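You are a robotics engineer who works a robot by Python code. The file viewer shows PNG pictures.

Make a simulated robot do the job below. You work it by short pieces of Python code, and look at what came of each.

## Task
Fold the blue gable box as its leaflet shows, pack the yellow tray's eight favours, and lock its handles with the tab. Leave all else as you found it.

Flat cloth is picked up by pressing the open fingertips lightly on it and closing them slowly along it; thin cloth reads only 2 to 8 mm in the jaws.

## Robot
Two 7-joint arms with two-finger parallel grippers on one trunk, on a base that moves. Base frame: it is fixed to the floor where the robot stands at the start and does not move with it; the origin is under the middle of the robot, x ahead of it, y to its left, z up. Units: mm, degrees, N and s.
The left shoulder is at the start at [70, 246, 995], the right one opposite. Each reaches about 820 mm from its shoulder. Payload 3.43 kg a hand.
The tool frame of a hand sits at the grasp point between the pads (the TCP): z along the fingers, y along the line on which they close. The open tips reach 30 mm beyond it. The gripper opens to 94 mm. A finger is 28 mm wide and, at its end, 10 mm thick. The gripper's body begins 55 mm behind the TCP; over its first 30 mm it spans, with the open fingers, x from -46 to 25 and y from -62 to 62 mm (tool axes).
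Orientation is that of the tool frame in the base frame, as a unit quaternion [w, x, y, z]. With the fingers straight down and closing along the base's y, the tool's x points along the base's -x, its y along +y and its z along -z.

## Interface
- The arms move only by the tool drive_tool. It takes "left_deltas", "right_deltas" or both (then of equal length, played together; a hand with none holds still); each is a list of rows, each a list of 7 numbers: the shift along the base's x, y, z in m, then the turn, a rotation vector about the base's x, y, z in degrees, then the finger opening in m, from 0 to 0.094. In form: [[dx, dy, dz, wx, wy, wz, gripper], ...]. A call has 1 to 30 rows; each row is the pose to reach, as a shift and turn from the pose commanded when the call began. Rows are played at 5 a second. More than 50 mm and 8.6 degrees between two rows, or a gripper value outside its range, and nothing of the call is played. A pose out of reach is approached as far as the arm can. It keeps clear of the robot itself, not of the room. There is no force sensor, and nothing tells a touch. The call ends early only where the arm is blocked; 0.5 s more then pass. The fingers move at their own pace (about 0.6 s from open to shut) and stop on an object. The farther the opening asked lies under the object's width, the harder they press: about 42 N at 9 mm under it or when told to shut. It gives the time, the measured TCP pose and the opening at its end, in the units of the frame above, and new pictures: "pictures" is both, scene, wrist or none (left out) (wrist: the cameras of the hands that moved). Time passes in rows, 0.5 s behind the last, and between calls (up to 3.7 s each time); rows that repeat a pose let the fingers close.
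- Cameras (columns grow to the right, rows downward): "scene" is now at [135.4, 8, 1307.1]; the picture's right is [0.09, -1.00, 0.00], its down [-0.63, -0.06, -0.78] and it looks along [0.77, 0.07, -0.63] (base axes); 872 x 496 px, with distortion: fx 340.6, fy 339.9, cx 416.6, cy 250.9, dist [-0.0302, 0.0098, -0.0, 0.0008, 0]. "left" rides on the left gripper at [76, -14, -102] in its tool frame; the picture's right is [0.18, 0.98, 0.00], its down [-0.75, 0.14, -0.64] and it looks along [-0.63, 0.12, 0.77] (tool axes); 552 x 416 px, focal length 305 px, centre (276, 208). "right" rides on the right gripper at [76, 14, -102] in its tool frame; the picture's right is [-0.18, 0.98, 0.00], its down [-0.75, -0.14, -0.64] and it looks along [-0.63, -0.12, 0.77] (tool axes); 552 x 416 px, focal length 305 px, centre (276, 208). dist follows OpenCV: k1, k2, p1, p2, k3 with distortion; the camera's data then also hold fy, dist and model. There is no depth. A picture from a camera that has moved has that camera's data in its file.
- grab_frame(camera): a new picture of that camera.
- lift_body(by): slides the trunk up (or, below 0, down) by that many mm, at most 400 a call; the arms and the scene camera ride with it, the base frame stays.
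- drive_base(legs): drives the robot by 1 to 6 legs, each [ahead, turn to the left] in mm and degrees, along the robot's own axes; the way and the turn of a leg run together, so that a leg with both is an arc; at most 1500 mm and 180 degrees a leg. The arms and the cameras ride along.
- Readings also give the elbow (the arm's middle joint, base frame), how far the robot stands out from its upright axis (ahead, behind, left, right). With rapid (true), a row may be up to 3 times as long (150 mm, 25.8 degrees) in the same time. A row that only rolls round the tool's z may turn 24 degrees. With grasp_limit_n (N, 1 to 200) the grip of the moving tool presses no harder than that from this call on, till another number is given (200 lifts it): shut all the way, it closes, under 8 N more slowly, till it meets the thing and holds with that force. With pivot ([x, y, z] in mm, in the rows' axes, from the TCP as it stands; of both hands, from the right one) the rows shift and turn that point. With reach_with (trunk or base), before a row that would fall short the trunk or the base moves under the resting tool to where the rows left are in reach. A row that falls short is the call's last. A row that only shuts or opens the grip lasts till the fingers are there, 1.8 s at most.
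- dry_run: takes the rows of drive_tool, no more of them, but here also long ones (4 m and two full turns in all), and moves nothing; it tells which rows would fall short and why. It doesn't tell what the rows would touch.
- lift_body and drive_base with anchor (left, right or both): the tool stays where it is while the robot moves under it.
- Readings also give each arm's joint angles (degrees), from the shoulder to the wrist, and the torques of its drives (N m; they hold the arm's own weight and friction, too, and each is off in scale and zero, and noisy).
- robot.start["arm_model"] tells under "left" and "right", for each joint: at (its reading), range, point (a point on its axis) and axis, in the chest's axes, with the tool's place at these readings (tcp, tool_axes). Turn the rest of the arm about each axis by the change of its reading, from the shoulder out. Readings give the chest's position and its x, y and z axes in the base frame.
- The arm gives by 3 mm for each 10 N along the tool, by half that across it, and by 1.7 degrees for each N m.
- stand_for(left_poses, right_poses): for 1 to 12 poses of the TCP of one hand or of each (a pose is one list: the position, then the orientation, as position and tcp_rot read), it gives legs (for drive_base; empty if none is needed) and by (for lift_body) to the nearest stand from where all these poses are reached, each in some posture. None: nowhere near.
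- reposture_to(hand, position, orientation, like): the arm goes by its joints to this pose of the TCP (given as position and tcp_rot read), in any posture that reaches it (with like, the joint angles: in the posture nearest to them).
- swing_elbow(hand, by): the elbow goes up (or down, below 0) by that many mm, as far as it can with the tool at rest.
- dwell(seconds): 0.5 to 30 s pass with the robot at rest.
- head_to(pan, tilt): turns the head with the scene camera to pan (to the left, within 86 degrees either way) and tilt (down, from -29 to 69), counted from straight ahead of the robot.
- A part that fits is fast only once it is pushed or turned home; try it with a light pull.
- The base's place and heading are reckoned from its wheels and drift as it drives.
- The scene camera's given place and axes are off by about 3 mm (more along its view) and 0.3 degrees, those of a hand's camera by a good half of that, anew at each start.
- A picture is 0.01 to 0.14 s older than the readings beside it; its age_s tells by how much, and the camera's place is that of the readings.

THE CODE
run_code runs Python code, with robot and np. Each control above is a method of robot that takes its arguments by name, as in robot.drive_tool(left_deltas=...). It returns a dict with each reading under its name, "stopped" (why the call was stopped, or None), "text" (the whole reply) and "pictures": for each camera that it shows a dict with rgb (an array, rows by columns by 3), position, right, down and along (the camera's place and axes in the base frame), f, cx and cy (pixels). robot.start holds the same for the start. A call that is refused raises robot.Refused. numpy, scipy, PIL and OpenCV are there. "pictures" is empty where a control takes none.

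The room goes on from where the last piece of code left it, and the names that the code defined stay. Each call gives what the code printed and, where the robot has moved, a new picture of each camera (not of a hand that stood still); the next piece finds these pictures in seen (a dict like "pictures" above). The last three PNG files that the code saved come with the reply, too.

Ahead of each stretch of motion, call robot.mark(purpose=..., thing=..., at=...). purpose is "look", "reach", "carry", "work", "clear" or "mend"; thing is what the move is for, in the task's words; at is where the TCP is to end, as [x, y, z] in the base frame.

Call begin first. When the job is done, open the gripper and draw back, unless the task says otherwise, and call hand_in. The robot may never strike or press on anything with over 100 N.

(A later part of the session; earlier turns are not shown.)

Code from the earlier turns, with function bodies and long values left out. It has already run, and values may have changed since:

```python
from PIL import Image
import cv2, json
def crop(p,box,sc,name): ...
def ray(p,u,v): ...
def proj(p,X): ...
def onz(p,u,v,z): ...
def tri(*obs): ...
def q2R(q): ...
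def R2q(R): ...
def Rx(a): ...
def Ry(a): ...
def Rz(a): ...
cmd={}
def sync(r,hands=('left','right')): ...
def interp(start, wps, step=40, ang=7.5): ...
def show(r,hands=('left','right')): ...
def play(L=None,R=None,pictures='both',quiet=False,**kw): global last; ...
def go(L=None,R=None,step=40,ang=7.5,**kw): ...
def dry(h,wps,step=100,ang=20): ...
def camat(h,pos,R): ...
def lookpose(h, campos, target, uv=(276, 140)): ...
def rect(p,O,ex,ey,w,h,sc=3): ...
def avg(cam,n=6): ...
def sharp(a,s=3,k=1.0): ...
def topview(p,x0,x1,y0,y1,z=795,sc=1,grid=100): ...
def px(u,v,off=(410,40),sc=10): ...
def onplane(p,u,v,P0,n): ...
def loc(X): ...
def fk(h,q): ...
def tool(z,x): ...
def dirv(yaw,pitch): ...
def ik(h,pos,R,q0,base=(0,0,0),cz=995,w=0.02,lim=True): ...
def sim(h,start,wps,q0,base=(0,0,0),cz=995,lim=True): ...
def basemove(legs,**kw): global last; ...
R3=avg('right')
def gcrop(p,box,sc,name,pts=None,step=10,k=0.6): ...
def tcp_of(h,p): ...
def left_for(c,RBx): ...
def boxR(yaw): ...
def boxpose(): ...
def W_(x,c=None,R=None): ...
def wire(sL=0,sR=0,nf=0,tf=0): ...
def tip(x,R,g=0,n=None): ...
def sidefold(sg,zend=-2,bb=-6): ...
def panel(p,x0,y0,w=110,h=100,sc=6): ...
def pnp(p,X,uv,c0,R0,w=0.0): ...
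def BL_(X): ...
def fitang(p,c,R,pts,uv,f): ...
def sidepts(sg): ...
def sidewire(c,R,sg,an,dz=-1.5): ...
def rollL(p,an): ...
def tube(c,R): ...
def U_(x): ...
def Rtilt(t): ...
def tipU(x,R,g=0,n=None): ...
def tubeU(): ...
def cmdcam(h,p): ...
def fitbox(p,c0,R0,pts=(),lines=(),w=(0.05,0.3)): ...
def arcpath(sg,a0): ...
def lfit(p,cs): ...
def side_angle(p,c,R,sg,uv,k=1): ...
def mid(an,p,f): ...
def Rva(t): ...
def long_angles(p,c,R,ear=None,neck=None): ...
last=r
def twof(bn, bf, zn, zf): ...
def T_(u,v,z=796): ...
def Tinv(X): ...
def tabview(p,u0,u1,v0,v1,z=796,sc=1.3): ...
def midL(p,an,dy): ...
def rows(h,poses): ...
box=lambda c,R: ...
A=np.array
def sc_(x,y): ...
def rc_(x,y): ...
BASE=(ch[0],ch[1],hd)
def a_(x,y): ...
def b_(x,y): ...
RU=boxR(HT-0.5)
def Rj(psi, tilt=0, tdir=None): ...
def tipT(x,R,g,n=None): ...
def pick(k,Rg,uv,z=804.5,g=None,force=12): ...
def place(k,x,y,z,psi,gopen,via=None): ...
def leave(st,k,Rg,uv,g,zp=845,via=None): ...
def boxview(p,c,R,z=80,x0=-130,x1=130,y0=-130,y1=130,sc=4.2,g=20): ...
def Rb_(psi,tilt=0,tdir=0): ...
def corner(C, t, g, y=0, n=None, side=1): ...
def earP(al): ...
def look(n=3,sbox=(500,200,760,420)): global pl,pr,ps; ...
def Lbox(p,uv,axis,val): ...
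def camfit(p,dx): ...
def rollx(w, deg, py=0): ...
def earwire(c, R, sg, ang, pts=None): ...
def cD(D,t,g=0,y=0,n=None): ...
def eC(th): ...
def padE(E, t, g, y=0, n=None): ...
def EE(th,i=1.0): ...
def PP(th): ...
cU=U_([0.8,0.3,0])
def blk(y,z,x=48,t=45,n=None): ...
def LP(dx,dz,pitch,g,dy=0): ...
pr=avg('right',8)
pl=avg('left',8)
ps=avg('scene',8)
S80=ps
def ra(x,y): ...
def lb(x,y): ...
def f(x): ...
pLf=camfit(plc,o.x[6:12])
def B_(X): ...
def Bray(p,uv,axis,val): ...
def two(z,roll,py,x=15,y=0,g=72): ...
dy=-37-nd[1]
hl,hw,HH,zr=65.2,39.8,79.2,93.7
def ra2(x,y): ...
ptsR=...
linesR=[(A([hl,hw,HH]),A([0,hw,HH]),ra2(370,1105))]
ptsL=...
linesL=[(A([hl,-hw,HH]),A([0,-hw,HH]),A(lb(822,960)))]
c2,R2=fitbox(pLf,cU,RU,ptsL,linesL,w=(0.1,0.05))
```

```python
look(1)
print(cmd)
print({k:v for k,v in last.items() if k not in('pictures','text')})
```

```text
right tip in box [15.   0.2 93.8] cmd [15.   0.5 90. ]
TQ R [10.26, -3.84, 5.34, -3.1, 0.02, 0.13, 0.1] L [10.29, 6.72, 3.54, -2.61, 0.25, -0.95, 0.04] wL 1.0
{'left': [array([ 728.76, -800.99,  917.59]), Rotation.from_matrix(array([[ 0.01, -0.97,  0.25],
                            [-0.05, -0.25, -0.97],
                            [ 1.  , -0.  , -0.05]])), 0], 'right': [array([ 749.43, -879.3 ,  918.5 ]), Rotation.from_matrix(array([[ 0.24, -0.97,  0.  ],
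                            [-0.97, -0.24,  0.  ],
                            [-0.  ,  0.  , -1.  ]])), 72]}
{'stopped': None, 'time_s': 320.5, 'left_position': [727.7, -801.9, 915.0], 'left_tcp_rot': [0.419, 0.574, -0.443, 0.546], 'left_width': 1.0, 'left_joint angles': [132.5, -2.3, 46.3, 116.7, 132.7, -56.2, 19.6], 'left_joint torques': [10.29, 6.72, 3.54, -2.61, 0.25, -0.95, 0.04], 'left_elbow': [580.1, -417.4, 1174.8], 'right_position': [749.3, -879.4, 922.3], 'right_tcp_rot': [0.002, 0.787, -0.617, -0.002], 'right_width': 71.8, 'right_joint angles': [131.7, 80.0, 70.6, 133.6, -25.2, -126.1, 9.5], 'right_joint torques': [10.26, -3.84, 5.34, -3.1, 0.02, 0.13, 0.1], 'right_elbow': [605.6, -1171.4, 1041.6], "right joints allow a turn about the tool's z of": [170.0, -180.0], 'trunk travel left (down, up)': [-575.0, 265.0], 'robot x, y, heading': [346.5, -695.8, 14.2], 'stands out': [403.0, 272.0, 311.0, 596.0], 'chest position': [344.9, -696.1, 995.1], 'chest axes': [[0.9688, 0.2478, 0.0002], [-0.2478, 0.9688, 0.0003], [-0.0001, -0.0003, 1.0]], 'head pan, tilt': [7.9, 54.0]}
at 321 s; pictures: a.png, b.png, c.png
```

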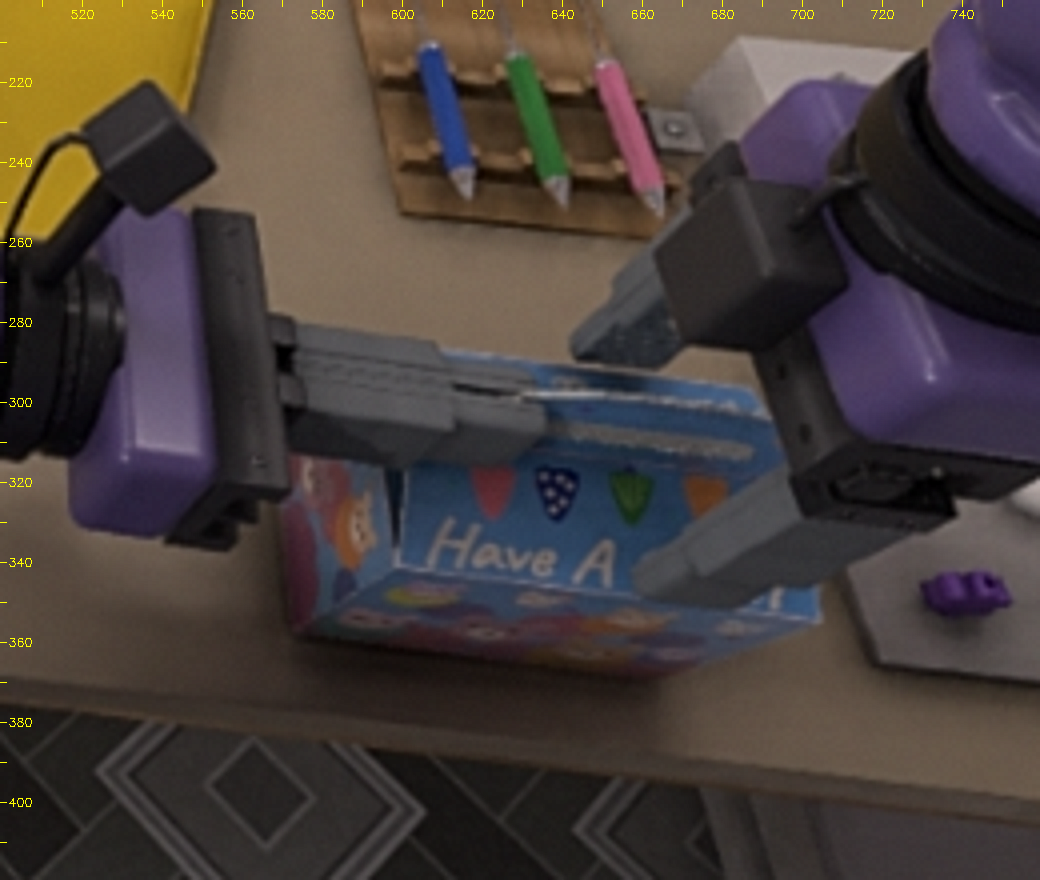

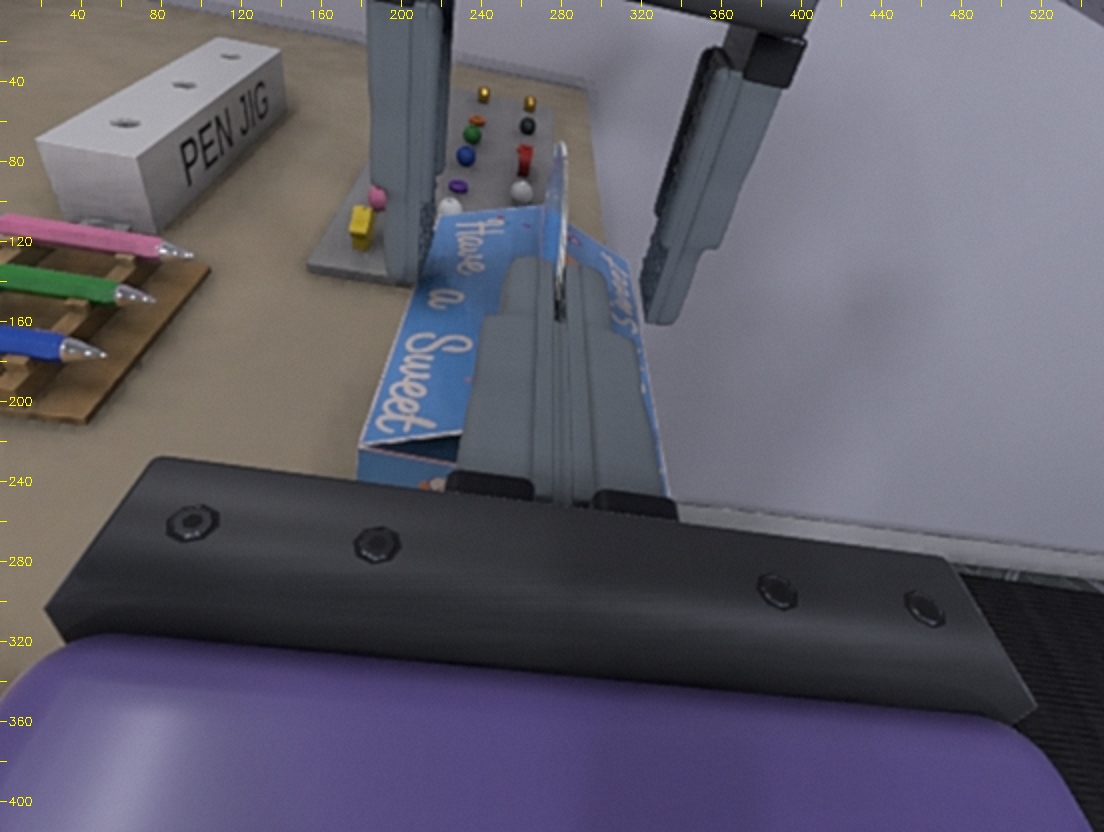

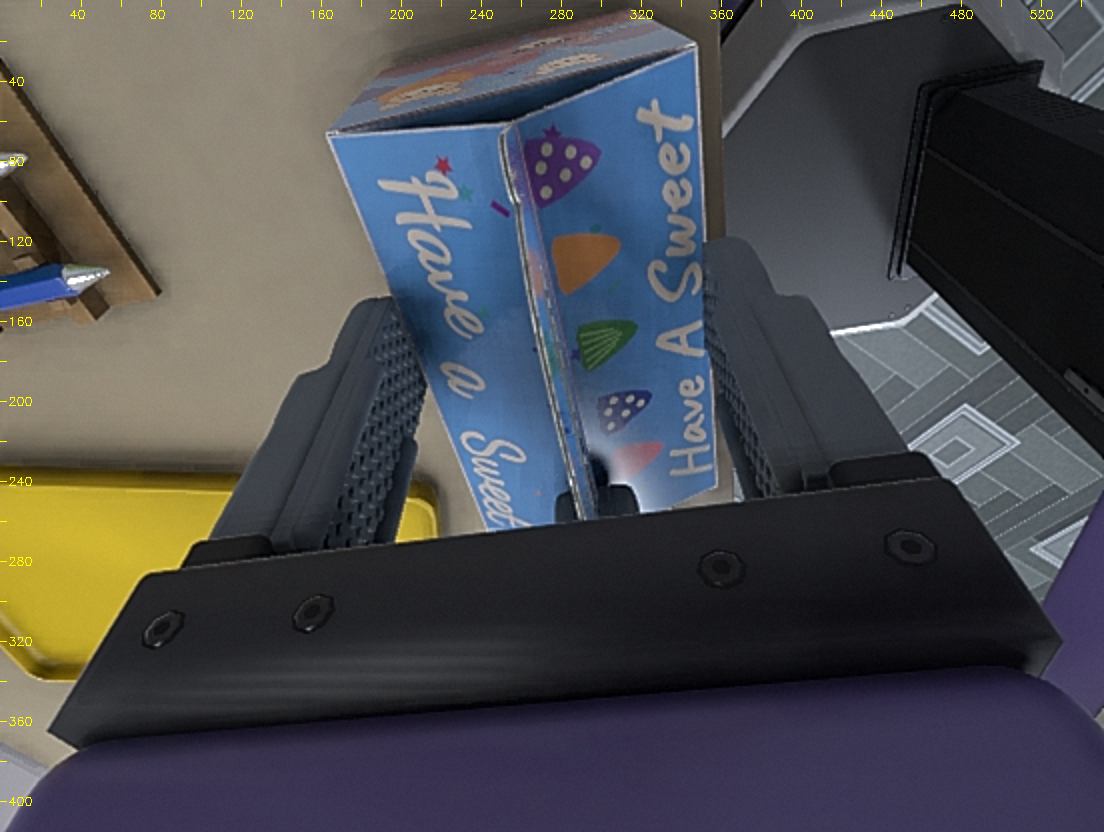

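```python
import os
im=Image.fromarray(ps['rgb']).resize((1744,992),Image.BICUBIC);im.save('a.png')
names=['S0','R0','L0','S1','S2','S3','L3','R3','L4','L5','L6','S7','R7','L7','S8','R8']
W=Image.new('RGB',(4*436,4*330))
for i,n in enumerate(names):
    t=Image.fromarray(globals()[n]['rgb']);t.thumbnail((436,330));a=np.array(t).copy();cv2.putText(a,n,(5,20),0,0.7,(255,255,0),2);W.paste(Image.fromarray(a),((i%4)*436,(i//4)*330))
W.save('b.png')
```

```text
at 321 s; pictures: a.png, b.png
```

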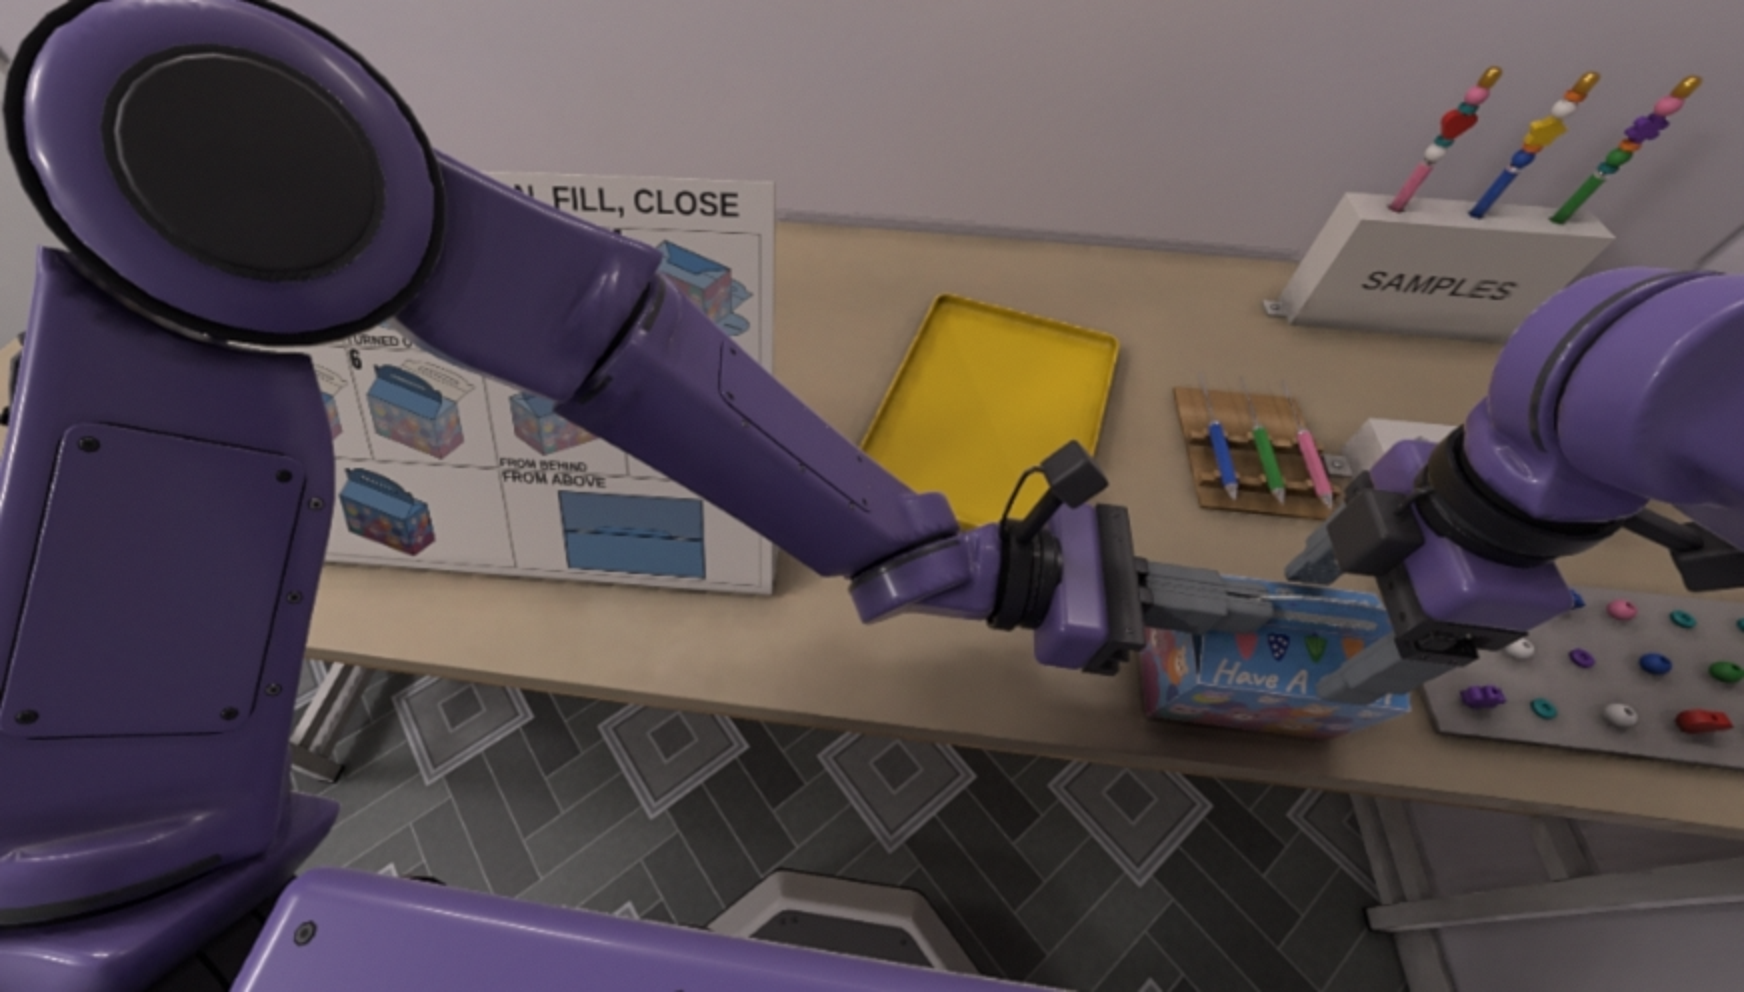

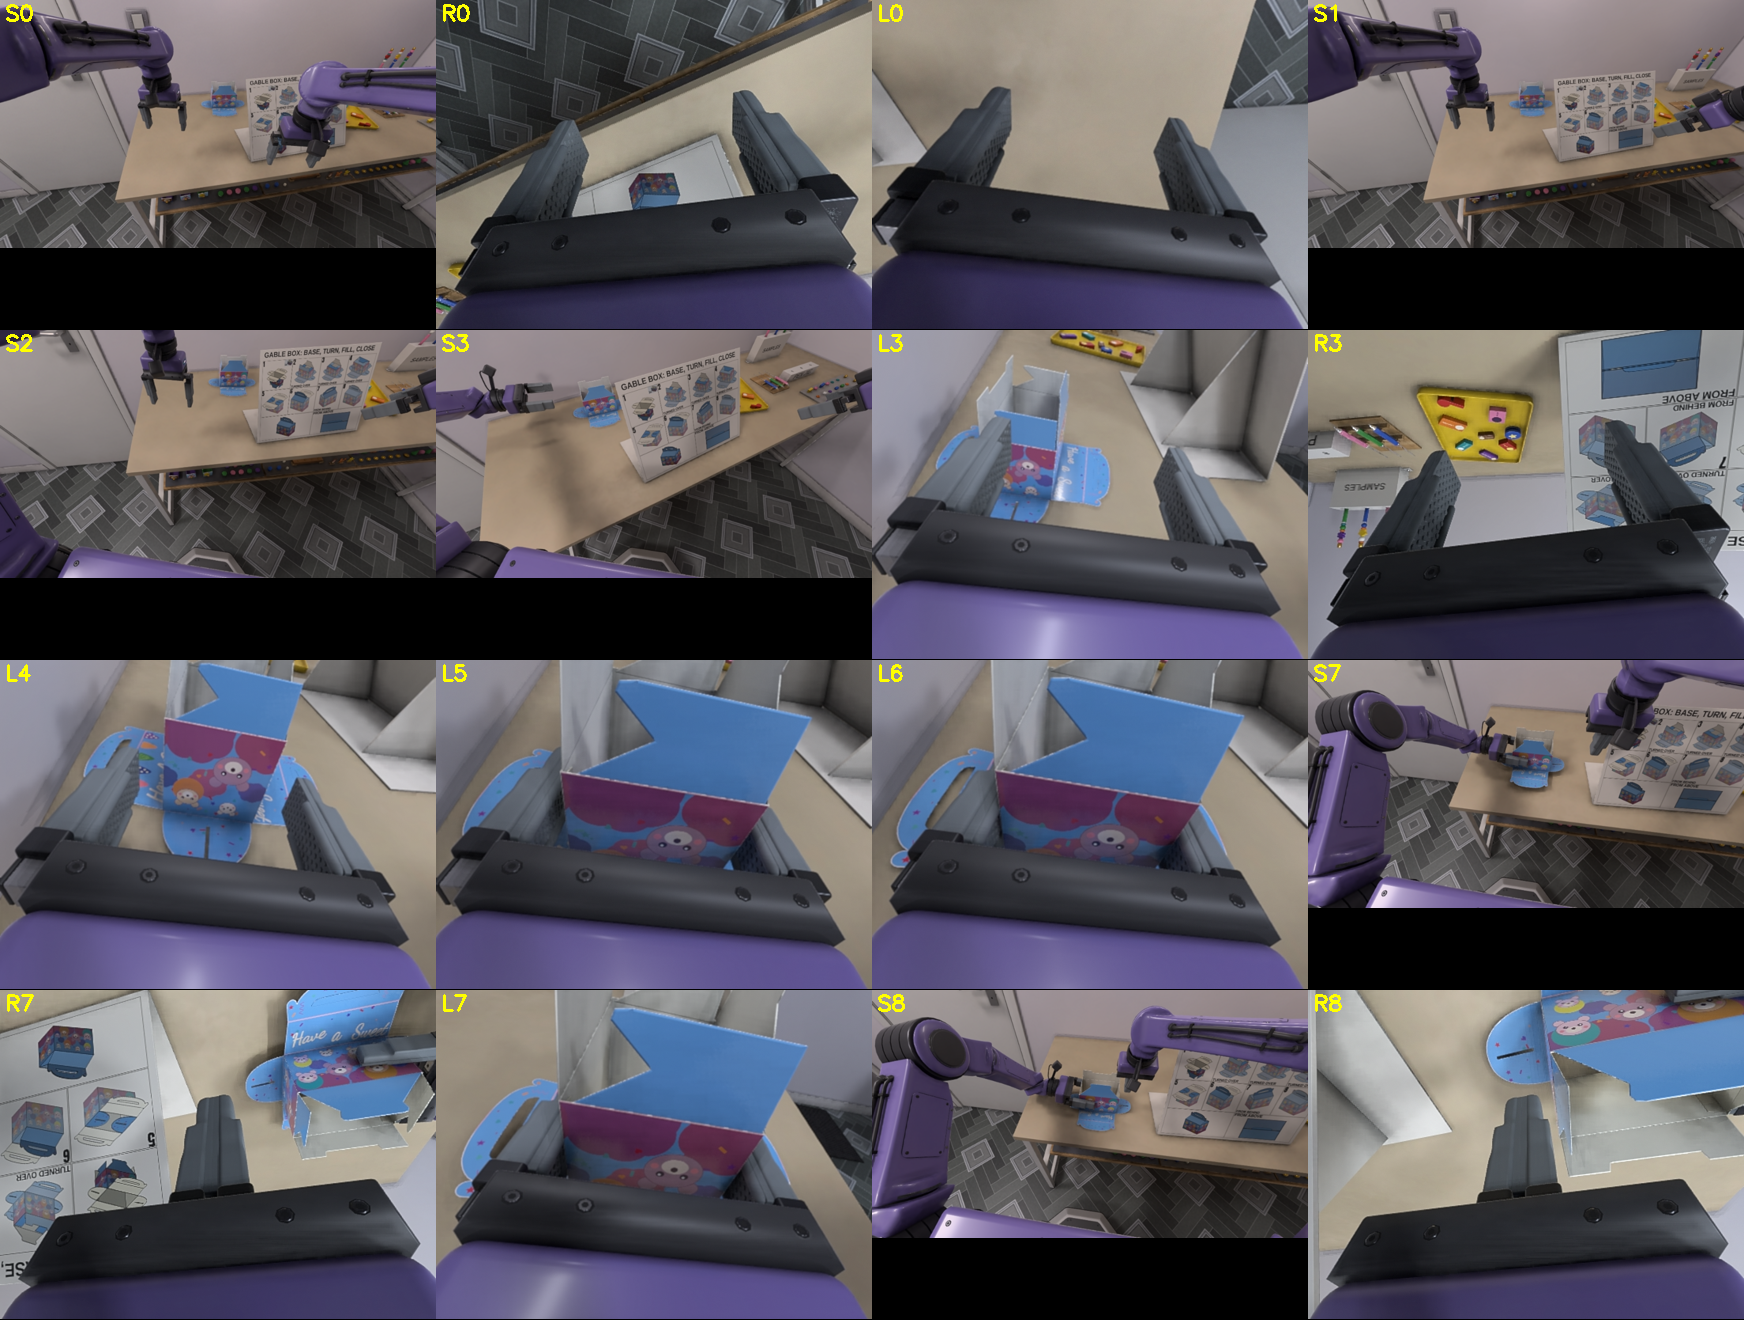

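```python
a=Image.fromarray(R3['rgb']).crop((310,0,552,260)).rotate(180).resize((242*5,260*5),Image.BICUBIC);a.save('a.png')
gcrop(ps,(590,270,720,380),9,'b.png')
gcrop(pr,(220,40,340,270),5,'c.png')
```

```text
at 321 s; pictures: a.png, b.png, c.png
```

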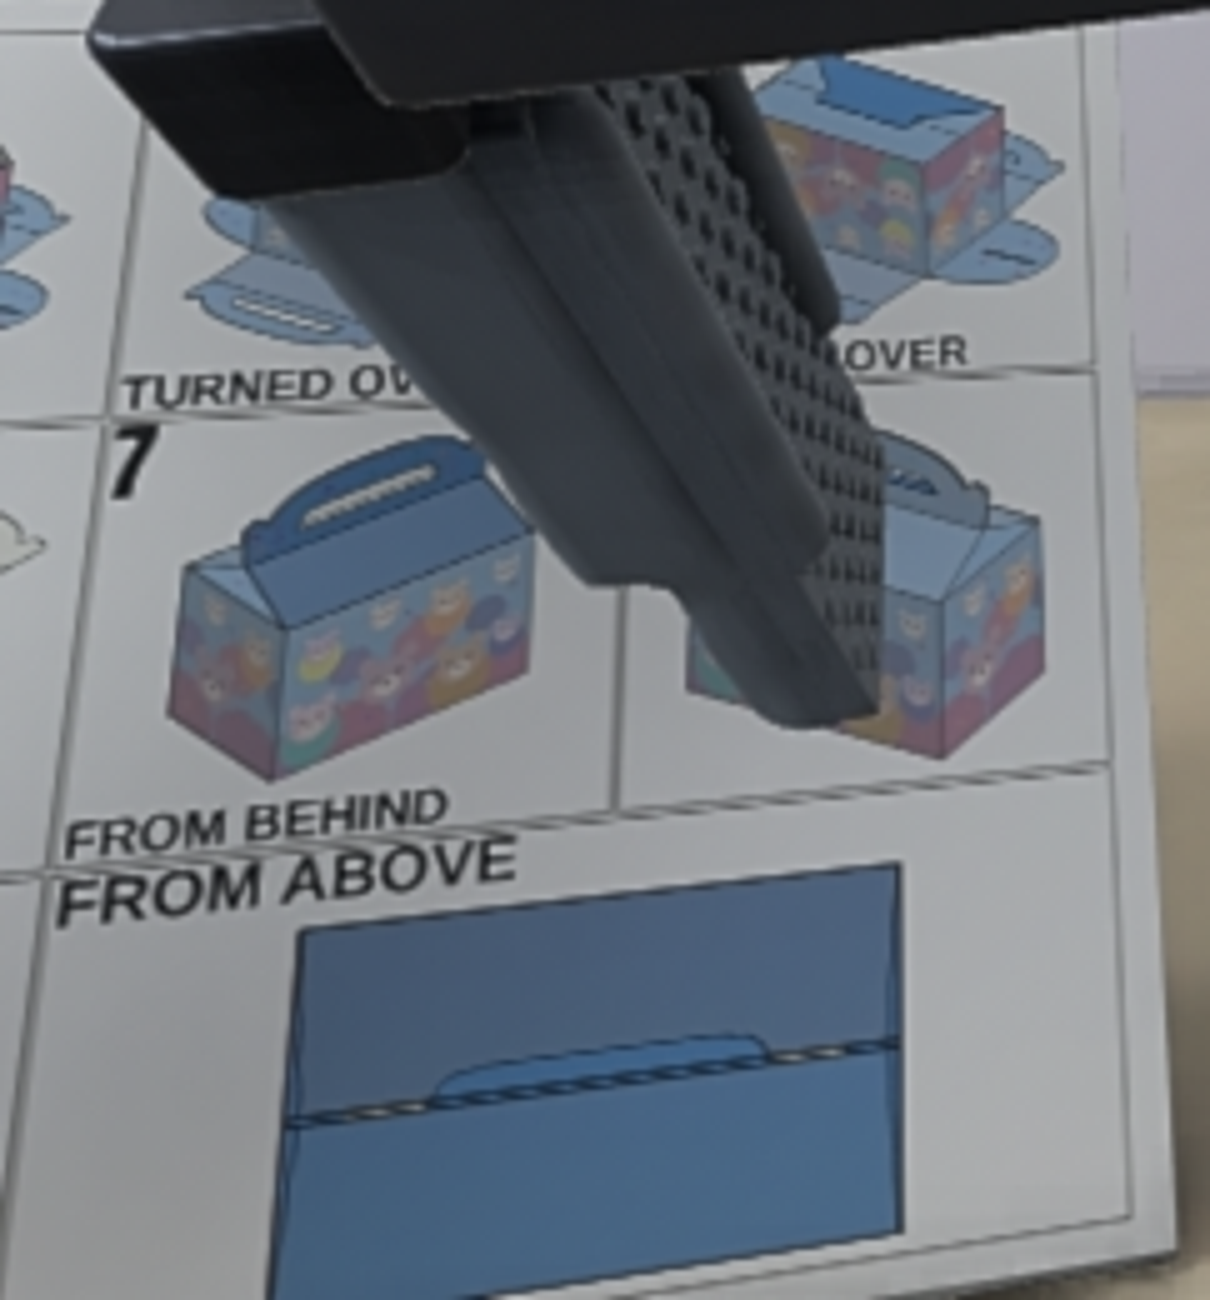

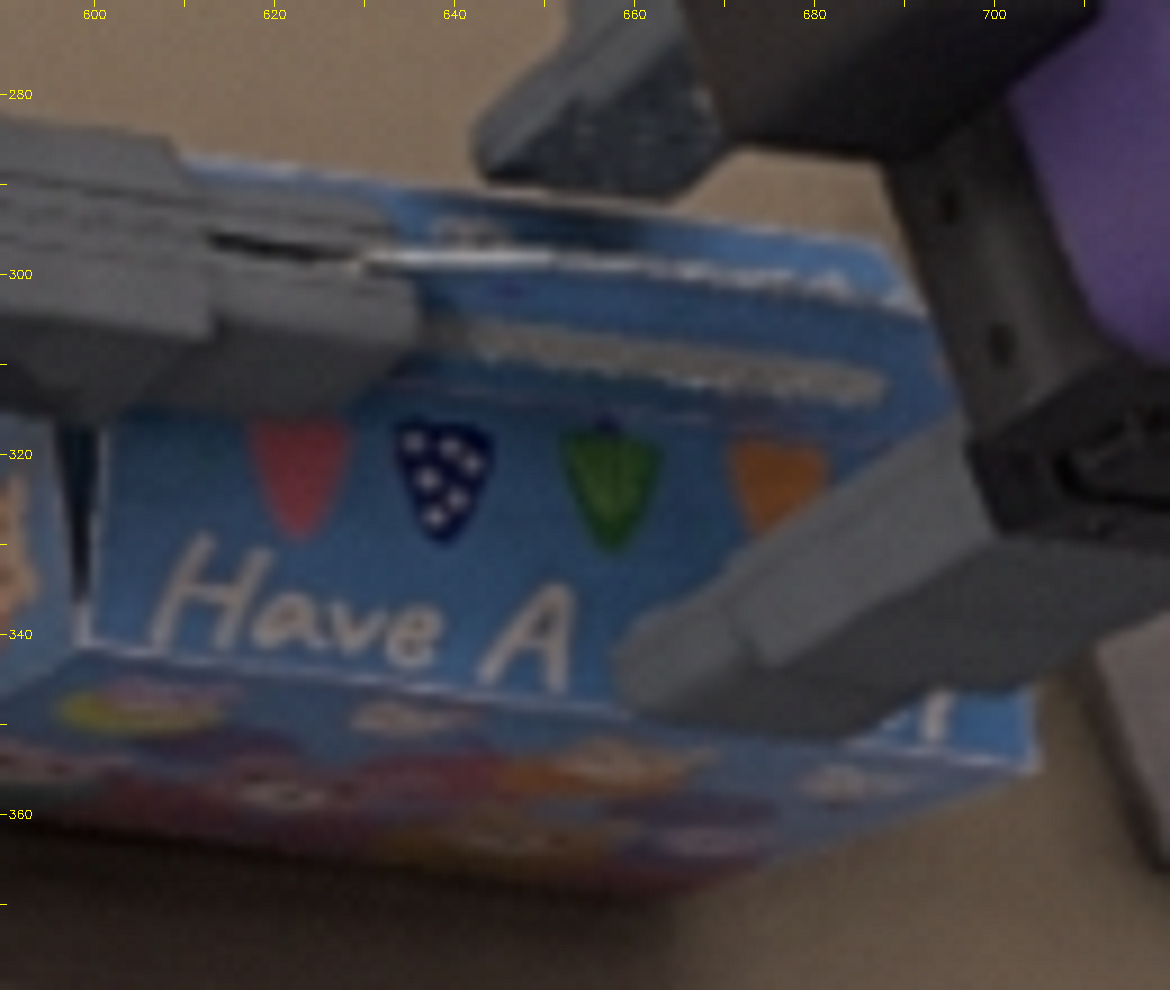

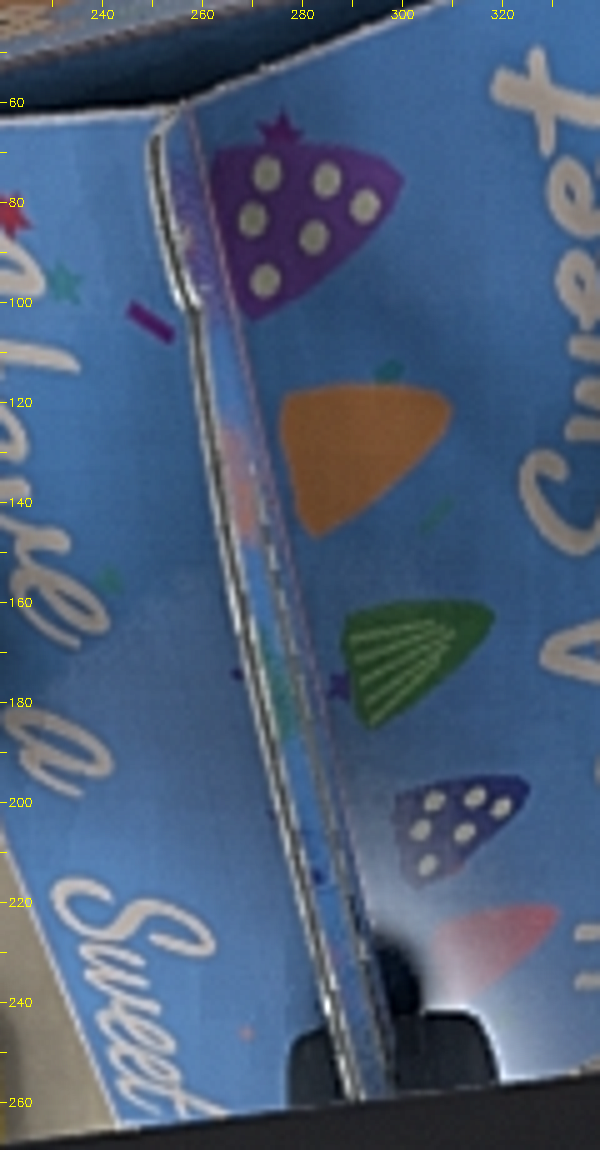

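```python
robot.mark(purpose='mend',thing='blue gable box, set level on the table again',at=[float(v) for v in two(77,0,0)[0]])
Lp=[(*LP(7,76,3,0),3),(*LP(7,71.5,2.4,0),3)]
Rp=[(*two(82,0,0),3),(*two(77.5,0,0),3)]
go(L=Lp,R=Rp,pictures='none')
look(3)
```

```text
left [727.1, -799.7, 912.4] w 1.0 z [0.25, -0.97, -0.04] x [0.01, -0.04, 1.0] J [131.8, -3.0, 45.7, 116.5, 133.3, -57.9, 19.5] elb [583.7, -418.6, 1170.7] err [-1.66  1.29 -0.69]
right [750.4, -877.1, 911.7] w 72.0 z [-0.01, -0.0, -1.0] x [0.24, -0.97, -0.0] J [130.5, 80.7, 69.8, 134.4, -27.9, -124.1, 8.2] elb [604.6, -1171.0, 1034.9] err [1.45 2.32 5.7 ]
t 322.1 stopped None chest [343.3, -693.8, 994.3] base [346.5, -695.8, 14.3]
right tip in box [13.1  1.8 83.2] cmd [15.  -0.  77.5]
TQ R [6.69, -2.71, 3.4, -0.43, 0.11, 0.07, 0.07] L [10.32, 5.51, 3.34, -2.87, 0.11, -0.65, 0.07] wL 1.0
at 322 s; pictures: scene, right, left, a.png, b.png, c.png
```

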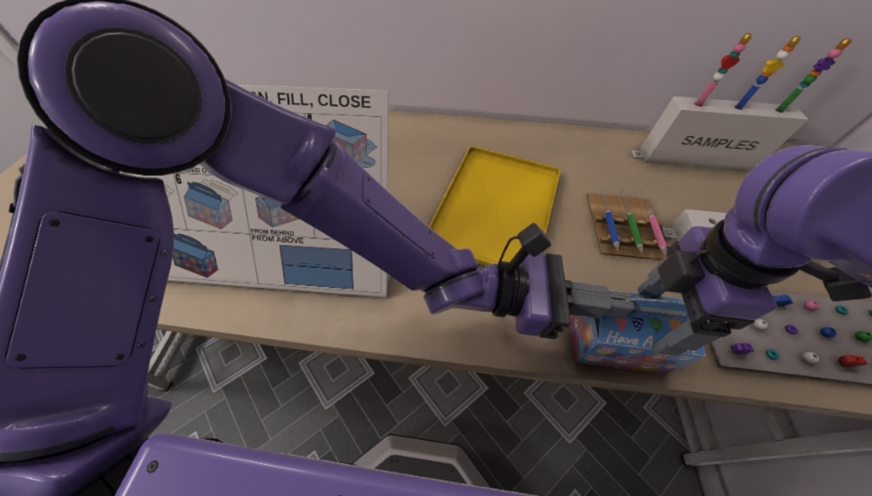

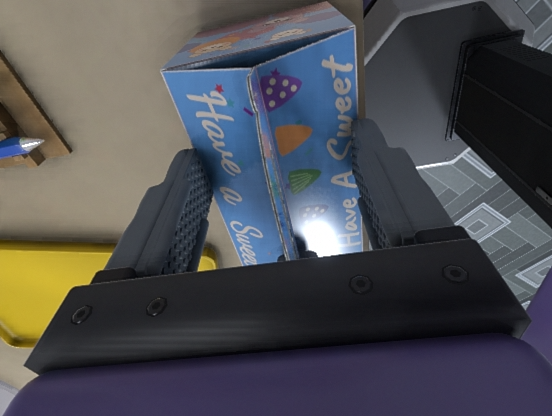

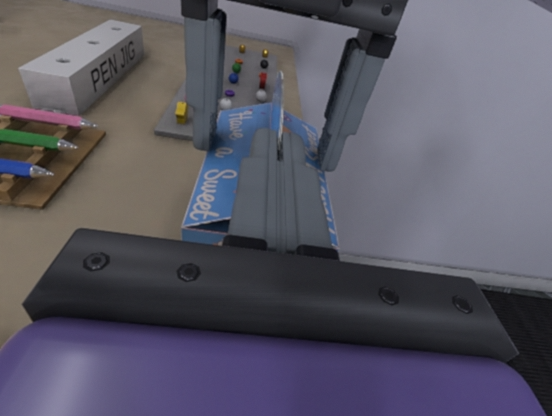

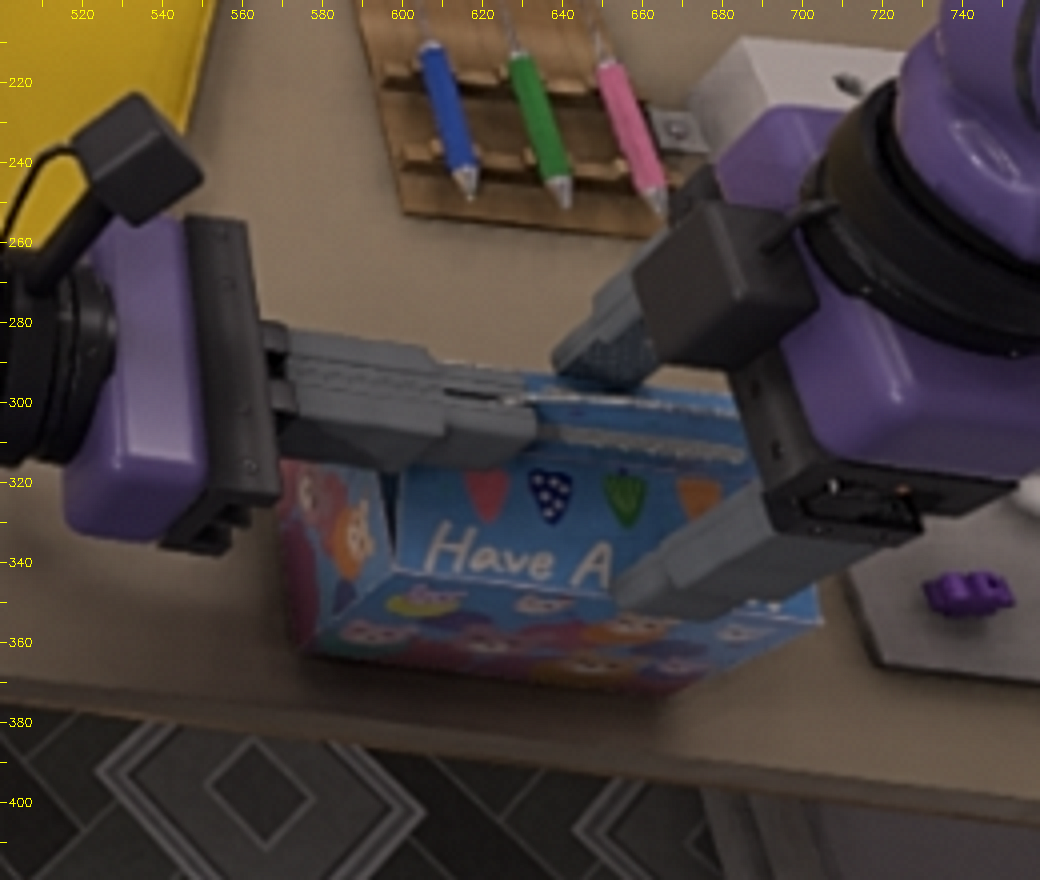

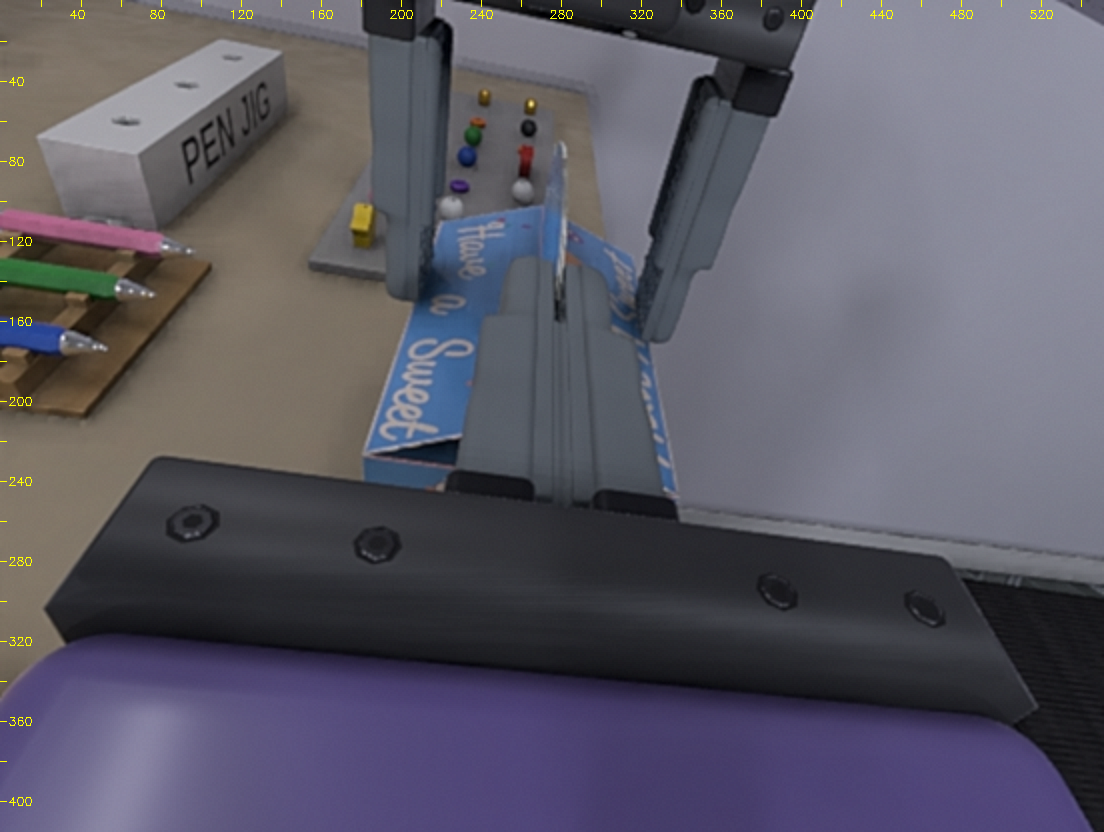

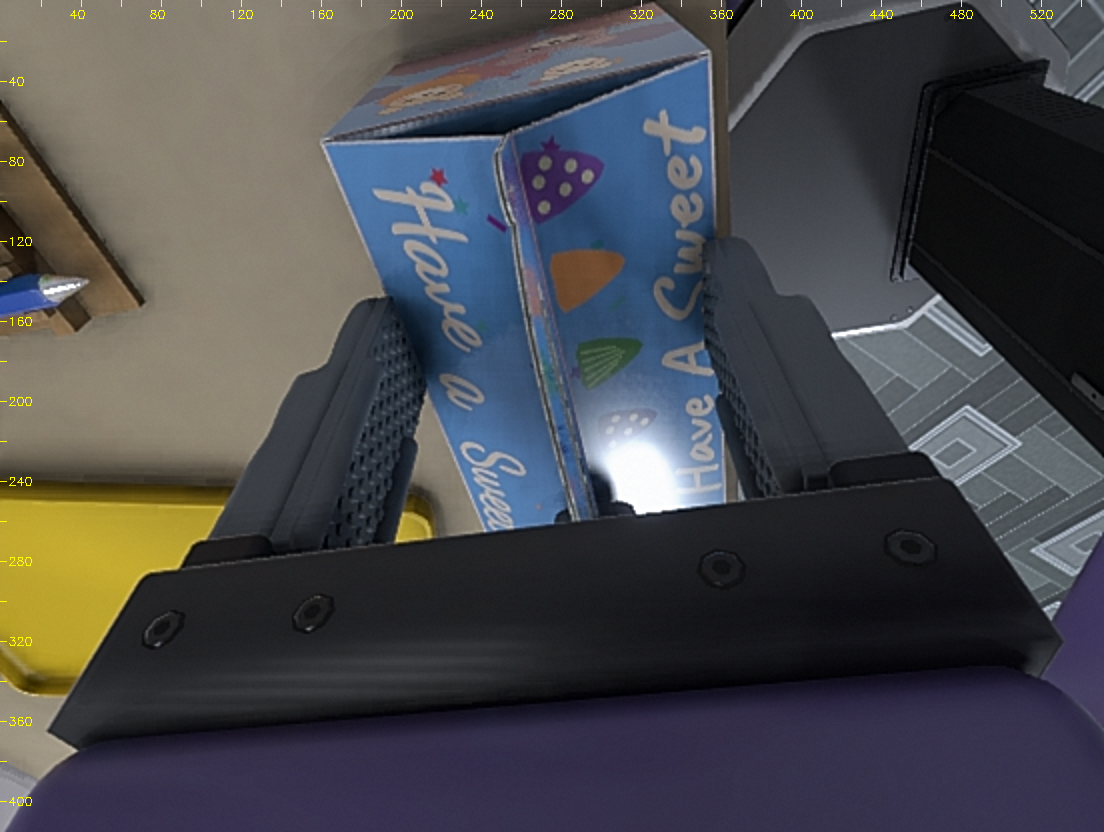

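```python
R82,L82,S82=pr,pl,ps
def wire(c,R):
    P=lambda *x:c+R.apply(A(x,float))
    a,b,h=65.2,39.8,79.2
    W=[P([a,b,h],[a,-b,h],[-a,-b,h],[-a,b,h],[a,b,h]),P([a,b,0],[a,-b,0],[-a,-b,0],[-a,b,0],[a,b,0]),P([a,0,93.7],[-a,0,93.7])]
    for sx in(1,-1):
        W.append(P([sx*a,b,h],[sx*a,0,93.7],[sx*a,-b,h]))
        for sy in(1,-1): W.append(P([sx*a,sy*b,0],[sx*a,sy*b,h]))
    W.append(P([36,0,105.2],[-36,0,105.2],[-36,0,113],[36,0,113],[36,0,105.2]))
    return W
gcrop(pr,(140,0,380,150),5,'a.png',pts=wire(cU,RU))
gcrop(ps,(560,270,720,390),7,'b.png',pts=wire(cU,RU))
gcrop(pl,(160,60,360,260),5,'c.png',pts=wire(cU,RU))
```

```text
at 322 s; pictures: a.png, b.png, c.png
```

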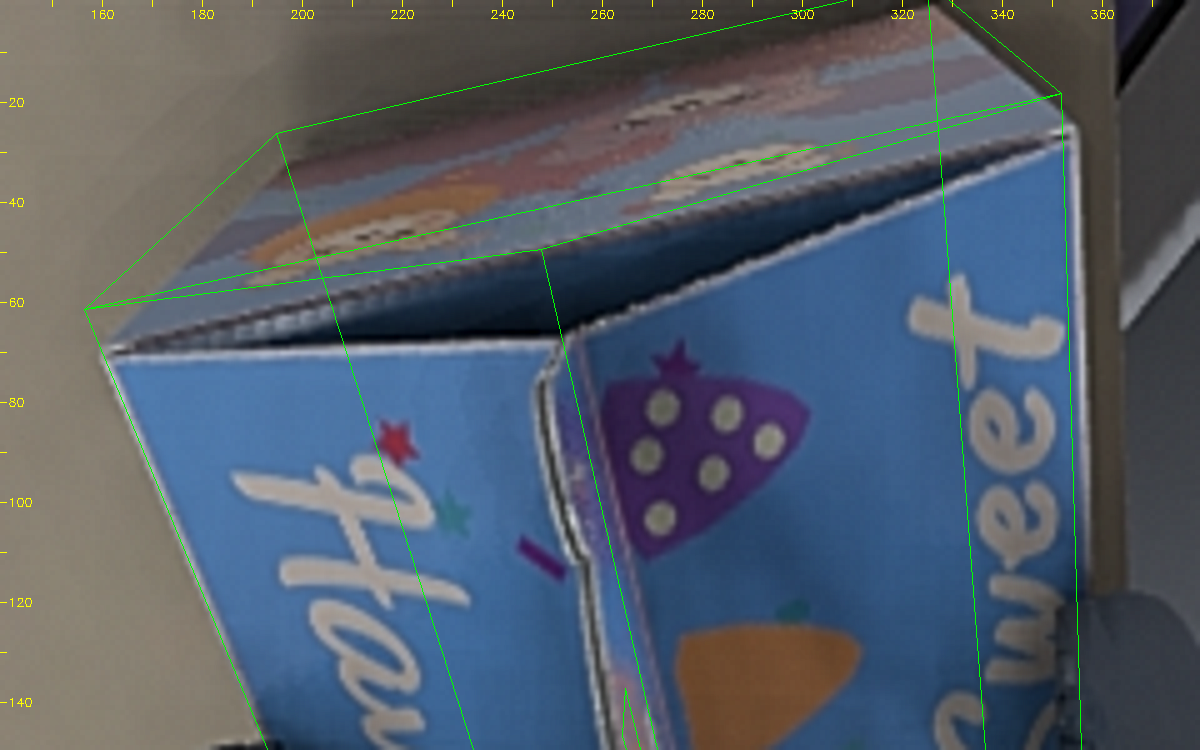

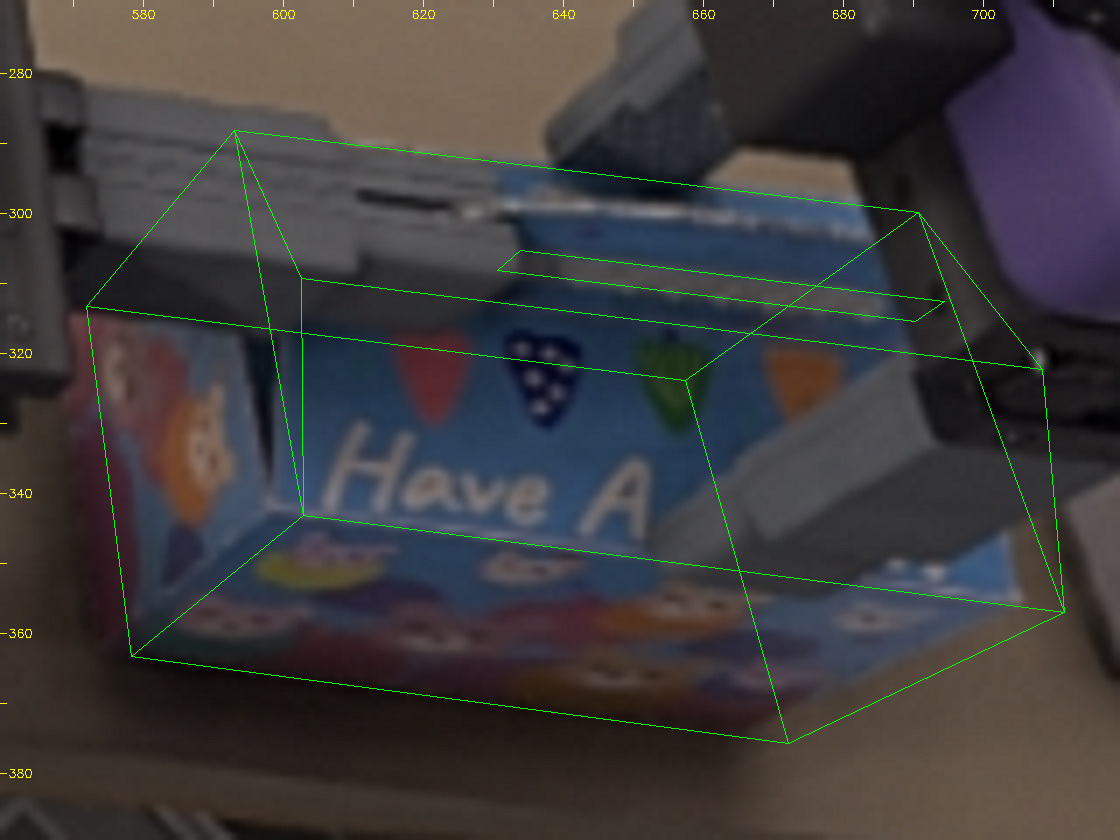

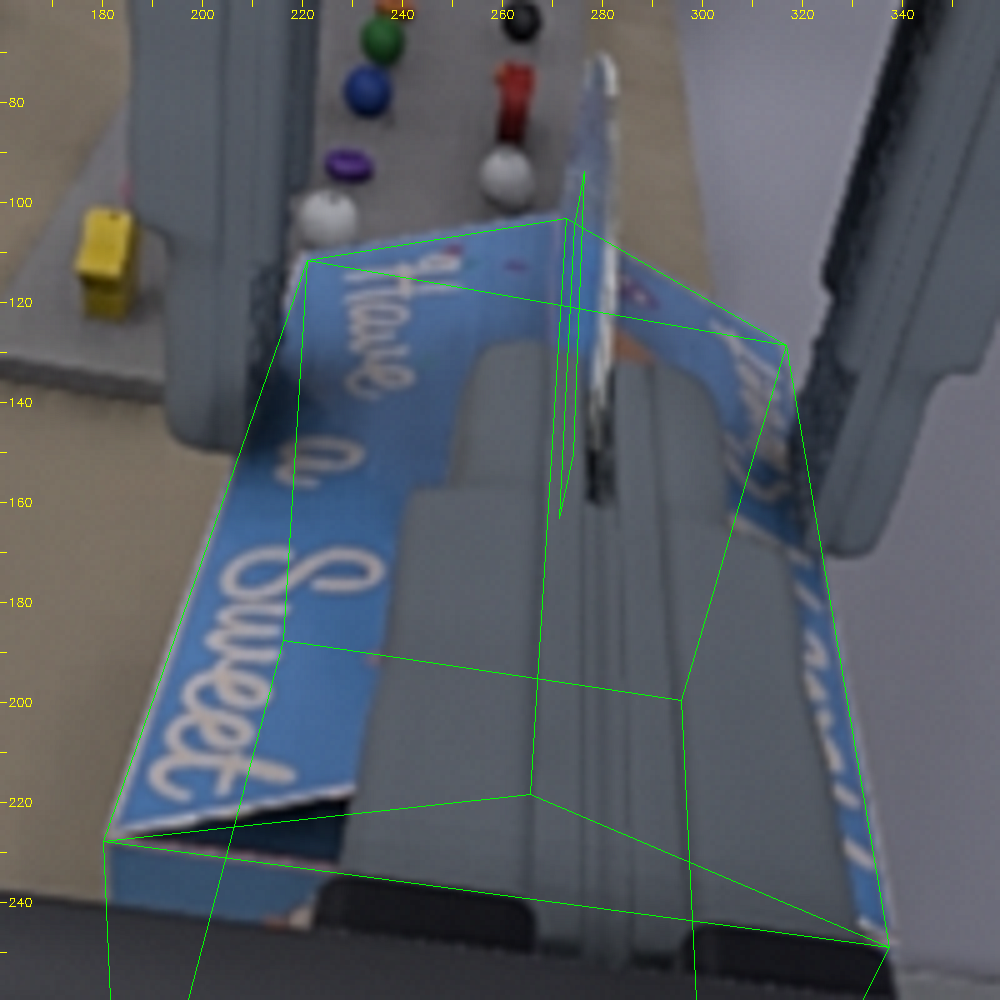

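```python
a,b,h=65.2,39.8,79.2
cR,RR=fitbox(pr,cU,RU,pts=[((a,b,h),(160.3,70)),((a,-b,h),(354.3,25)),((a,b,0),(198.7,31.7)),((a,-b,0),(326,0.5))],
 lines=[((a,b,h),(-a,b,h),(194,148)),((a,-b,h),(-a,-b,h),(357.5,110)),((a,b,h),(-a,b,h),(241.5,262))])
cL,RL_=fitbox(pl,cU,RU,pts=[((-a,b,h),(180.3,227)),((-a,-b,h),(338.5,248)),((a,b,h),(219.5,110.5))],lines=[((a,-b,h),(-a,-b,h),(316.8,128))])
print(Bray(ps,(598.3,341.8),2,79.2),Bray(ps,(705.2,354.8),2,79.2),Bray(ps,(575,362),2,0),Bray(ps,(667,374.5),2,0))
Rl=q2R(last['left_tcp_rot']);print('left tip',B_(A(last['left_position'])+30*Rl.apply([0,0,1])),RU.inv().apply(Rl.apply(np.eye(3))))
print('left cmd tip',B_(cmd['left'][0]+30*cmd['left'][1].apply([0,0,1])))
```

```text
shift [-2.88 -1.56  1.03] turn [-0.13  0.08  0.61] res [ 0.25 -0.4  -0.11  0.1  -1.1   0.34  1.01  0.15 -0.21 -0.28  0.53]
shift [-0.63  0.34  1.19] turn [0.09 0.07 0.39] res [-0.14  0.15  0.1  -0.11  0.43 -0.14 -0.37]
[-70.6 -38.9  79.2] [ 58.3 -38.   79.2] [-69.7 -38.6   0. ] [ 58.3 -39.1   0. ]
left tip [-37.66  -1.51 112.7 ] [[ 0.04 -0.    1.  ]
 [ 0.01 -1.   -0.  ]
 [ 1.    0.01 -0.04]]
left cmd tip [-36.01  -0.21 113.34]
at 322 s; pictures: none, as the robot has not moved
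```

```python
def farE(y,z,t,x=-6,g=72,n=None):
    # far finger's pad tip edge at (y,z); top leans to +y by t
    py=(g+1.5)/2
    w=two(z,-t,py,x=x,y=y-py,g=g)
    return w if n is None else (*w,n)
def nearE(y,z,t,x=-6,g=72,n=None):
    py=-(g+1.5)/2
    w=two(z,-t,py,x=x,y=y-py,g=g)
    return w if n is None else (*w,n)
def edges():
    R=q2R(last['right_tcp_rot']);T=A(last['right_position'])+30*R.apply([0,0,1]);w=(last['right_width']+1.5)/2
    e=[B_(T+s*w*R.apply([0,1,0])) for s in(1,-1)];e.sort(key=lambda v:-v[1]);print('far edge',np.round(e[0],1),'near edge',np.round(e[1],1));return e
edges()
W=[farE(34.5,81,8,x=13),farE(34.5,72,10,x=13),farE(33,86,12,x=12),farE(3,110.5,25)]
sim('right',cmd['right'],W,last['right_joint angles'],BASE)
dry('right',W);
```

```text
far edge [13.3 38.6 83. ] near edge [ 12.9 -34.9  83.4]
[ 131.   76.   68.  129.  -20. -128.   10.] err 0.0 elb [  620. -1163.  1050.] wr [ 776. -870. 1102.]
[ 129.   75.   67.  128.  -19. -128.    9.] err 0.0 elb [  624. -1161.  1050.] wr [ 784. -869. 1094.]
[ 131.   73.   66.  126.  -14. -131.   11.] err 0.0 elb [  628. -1156.  1059.] wr [ 790. -866. 1107.]
[ 138.   65.   60.  121.    7. -139.   19.] err 0.0 elb [  641. -1135.  1092.] wr [ 805. -844. 1124.]
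every row is in reach
at 322 s; pictures: scene
```

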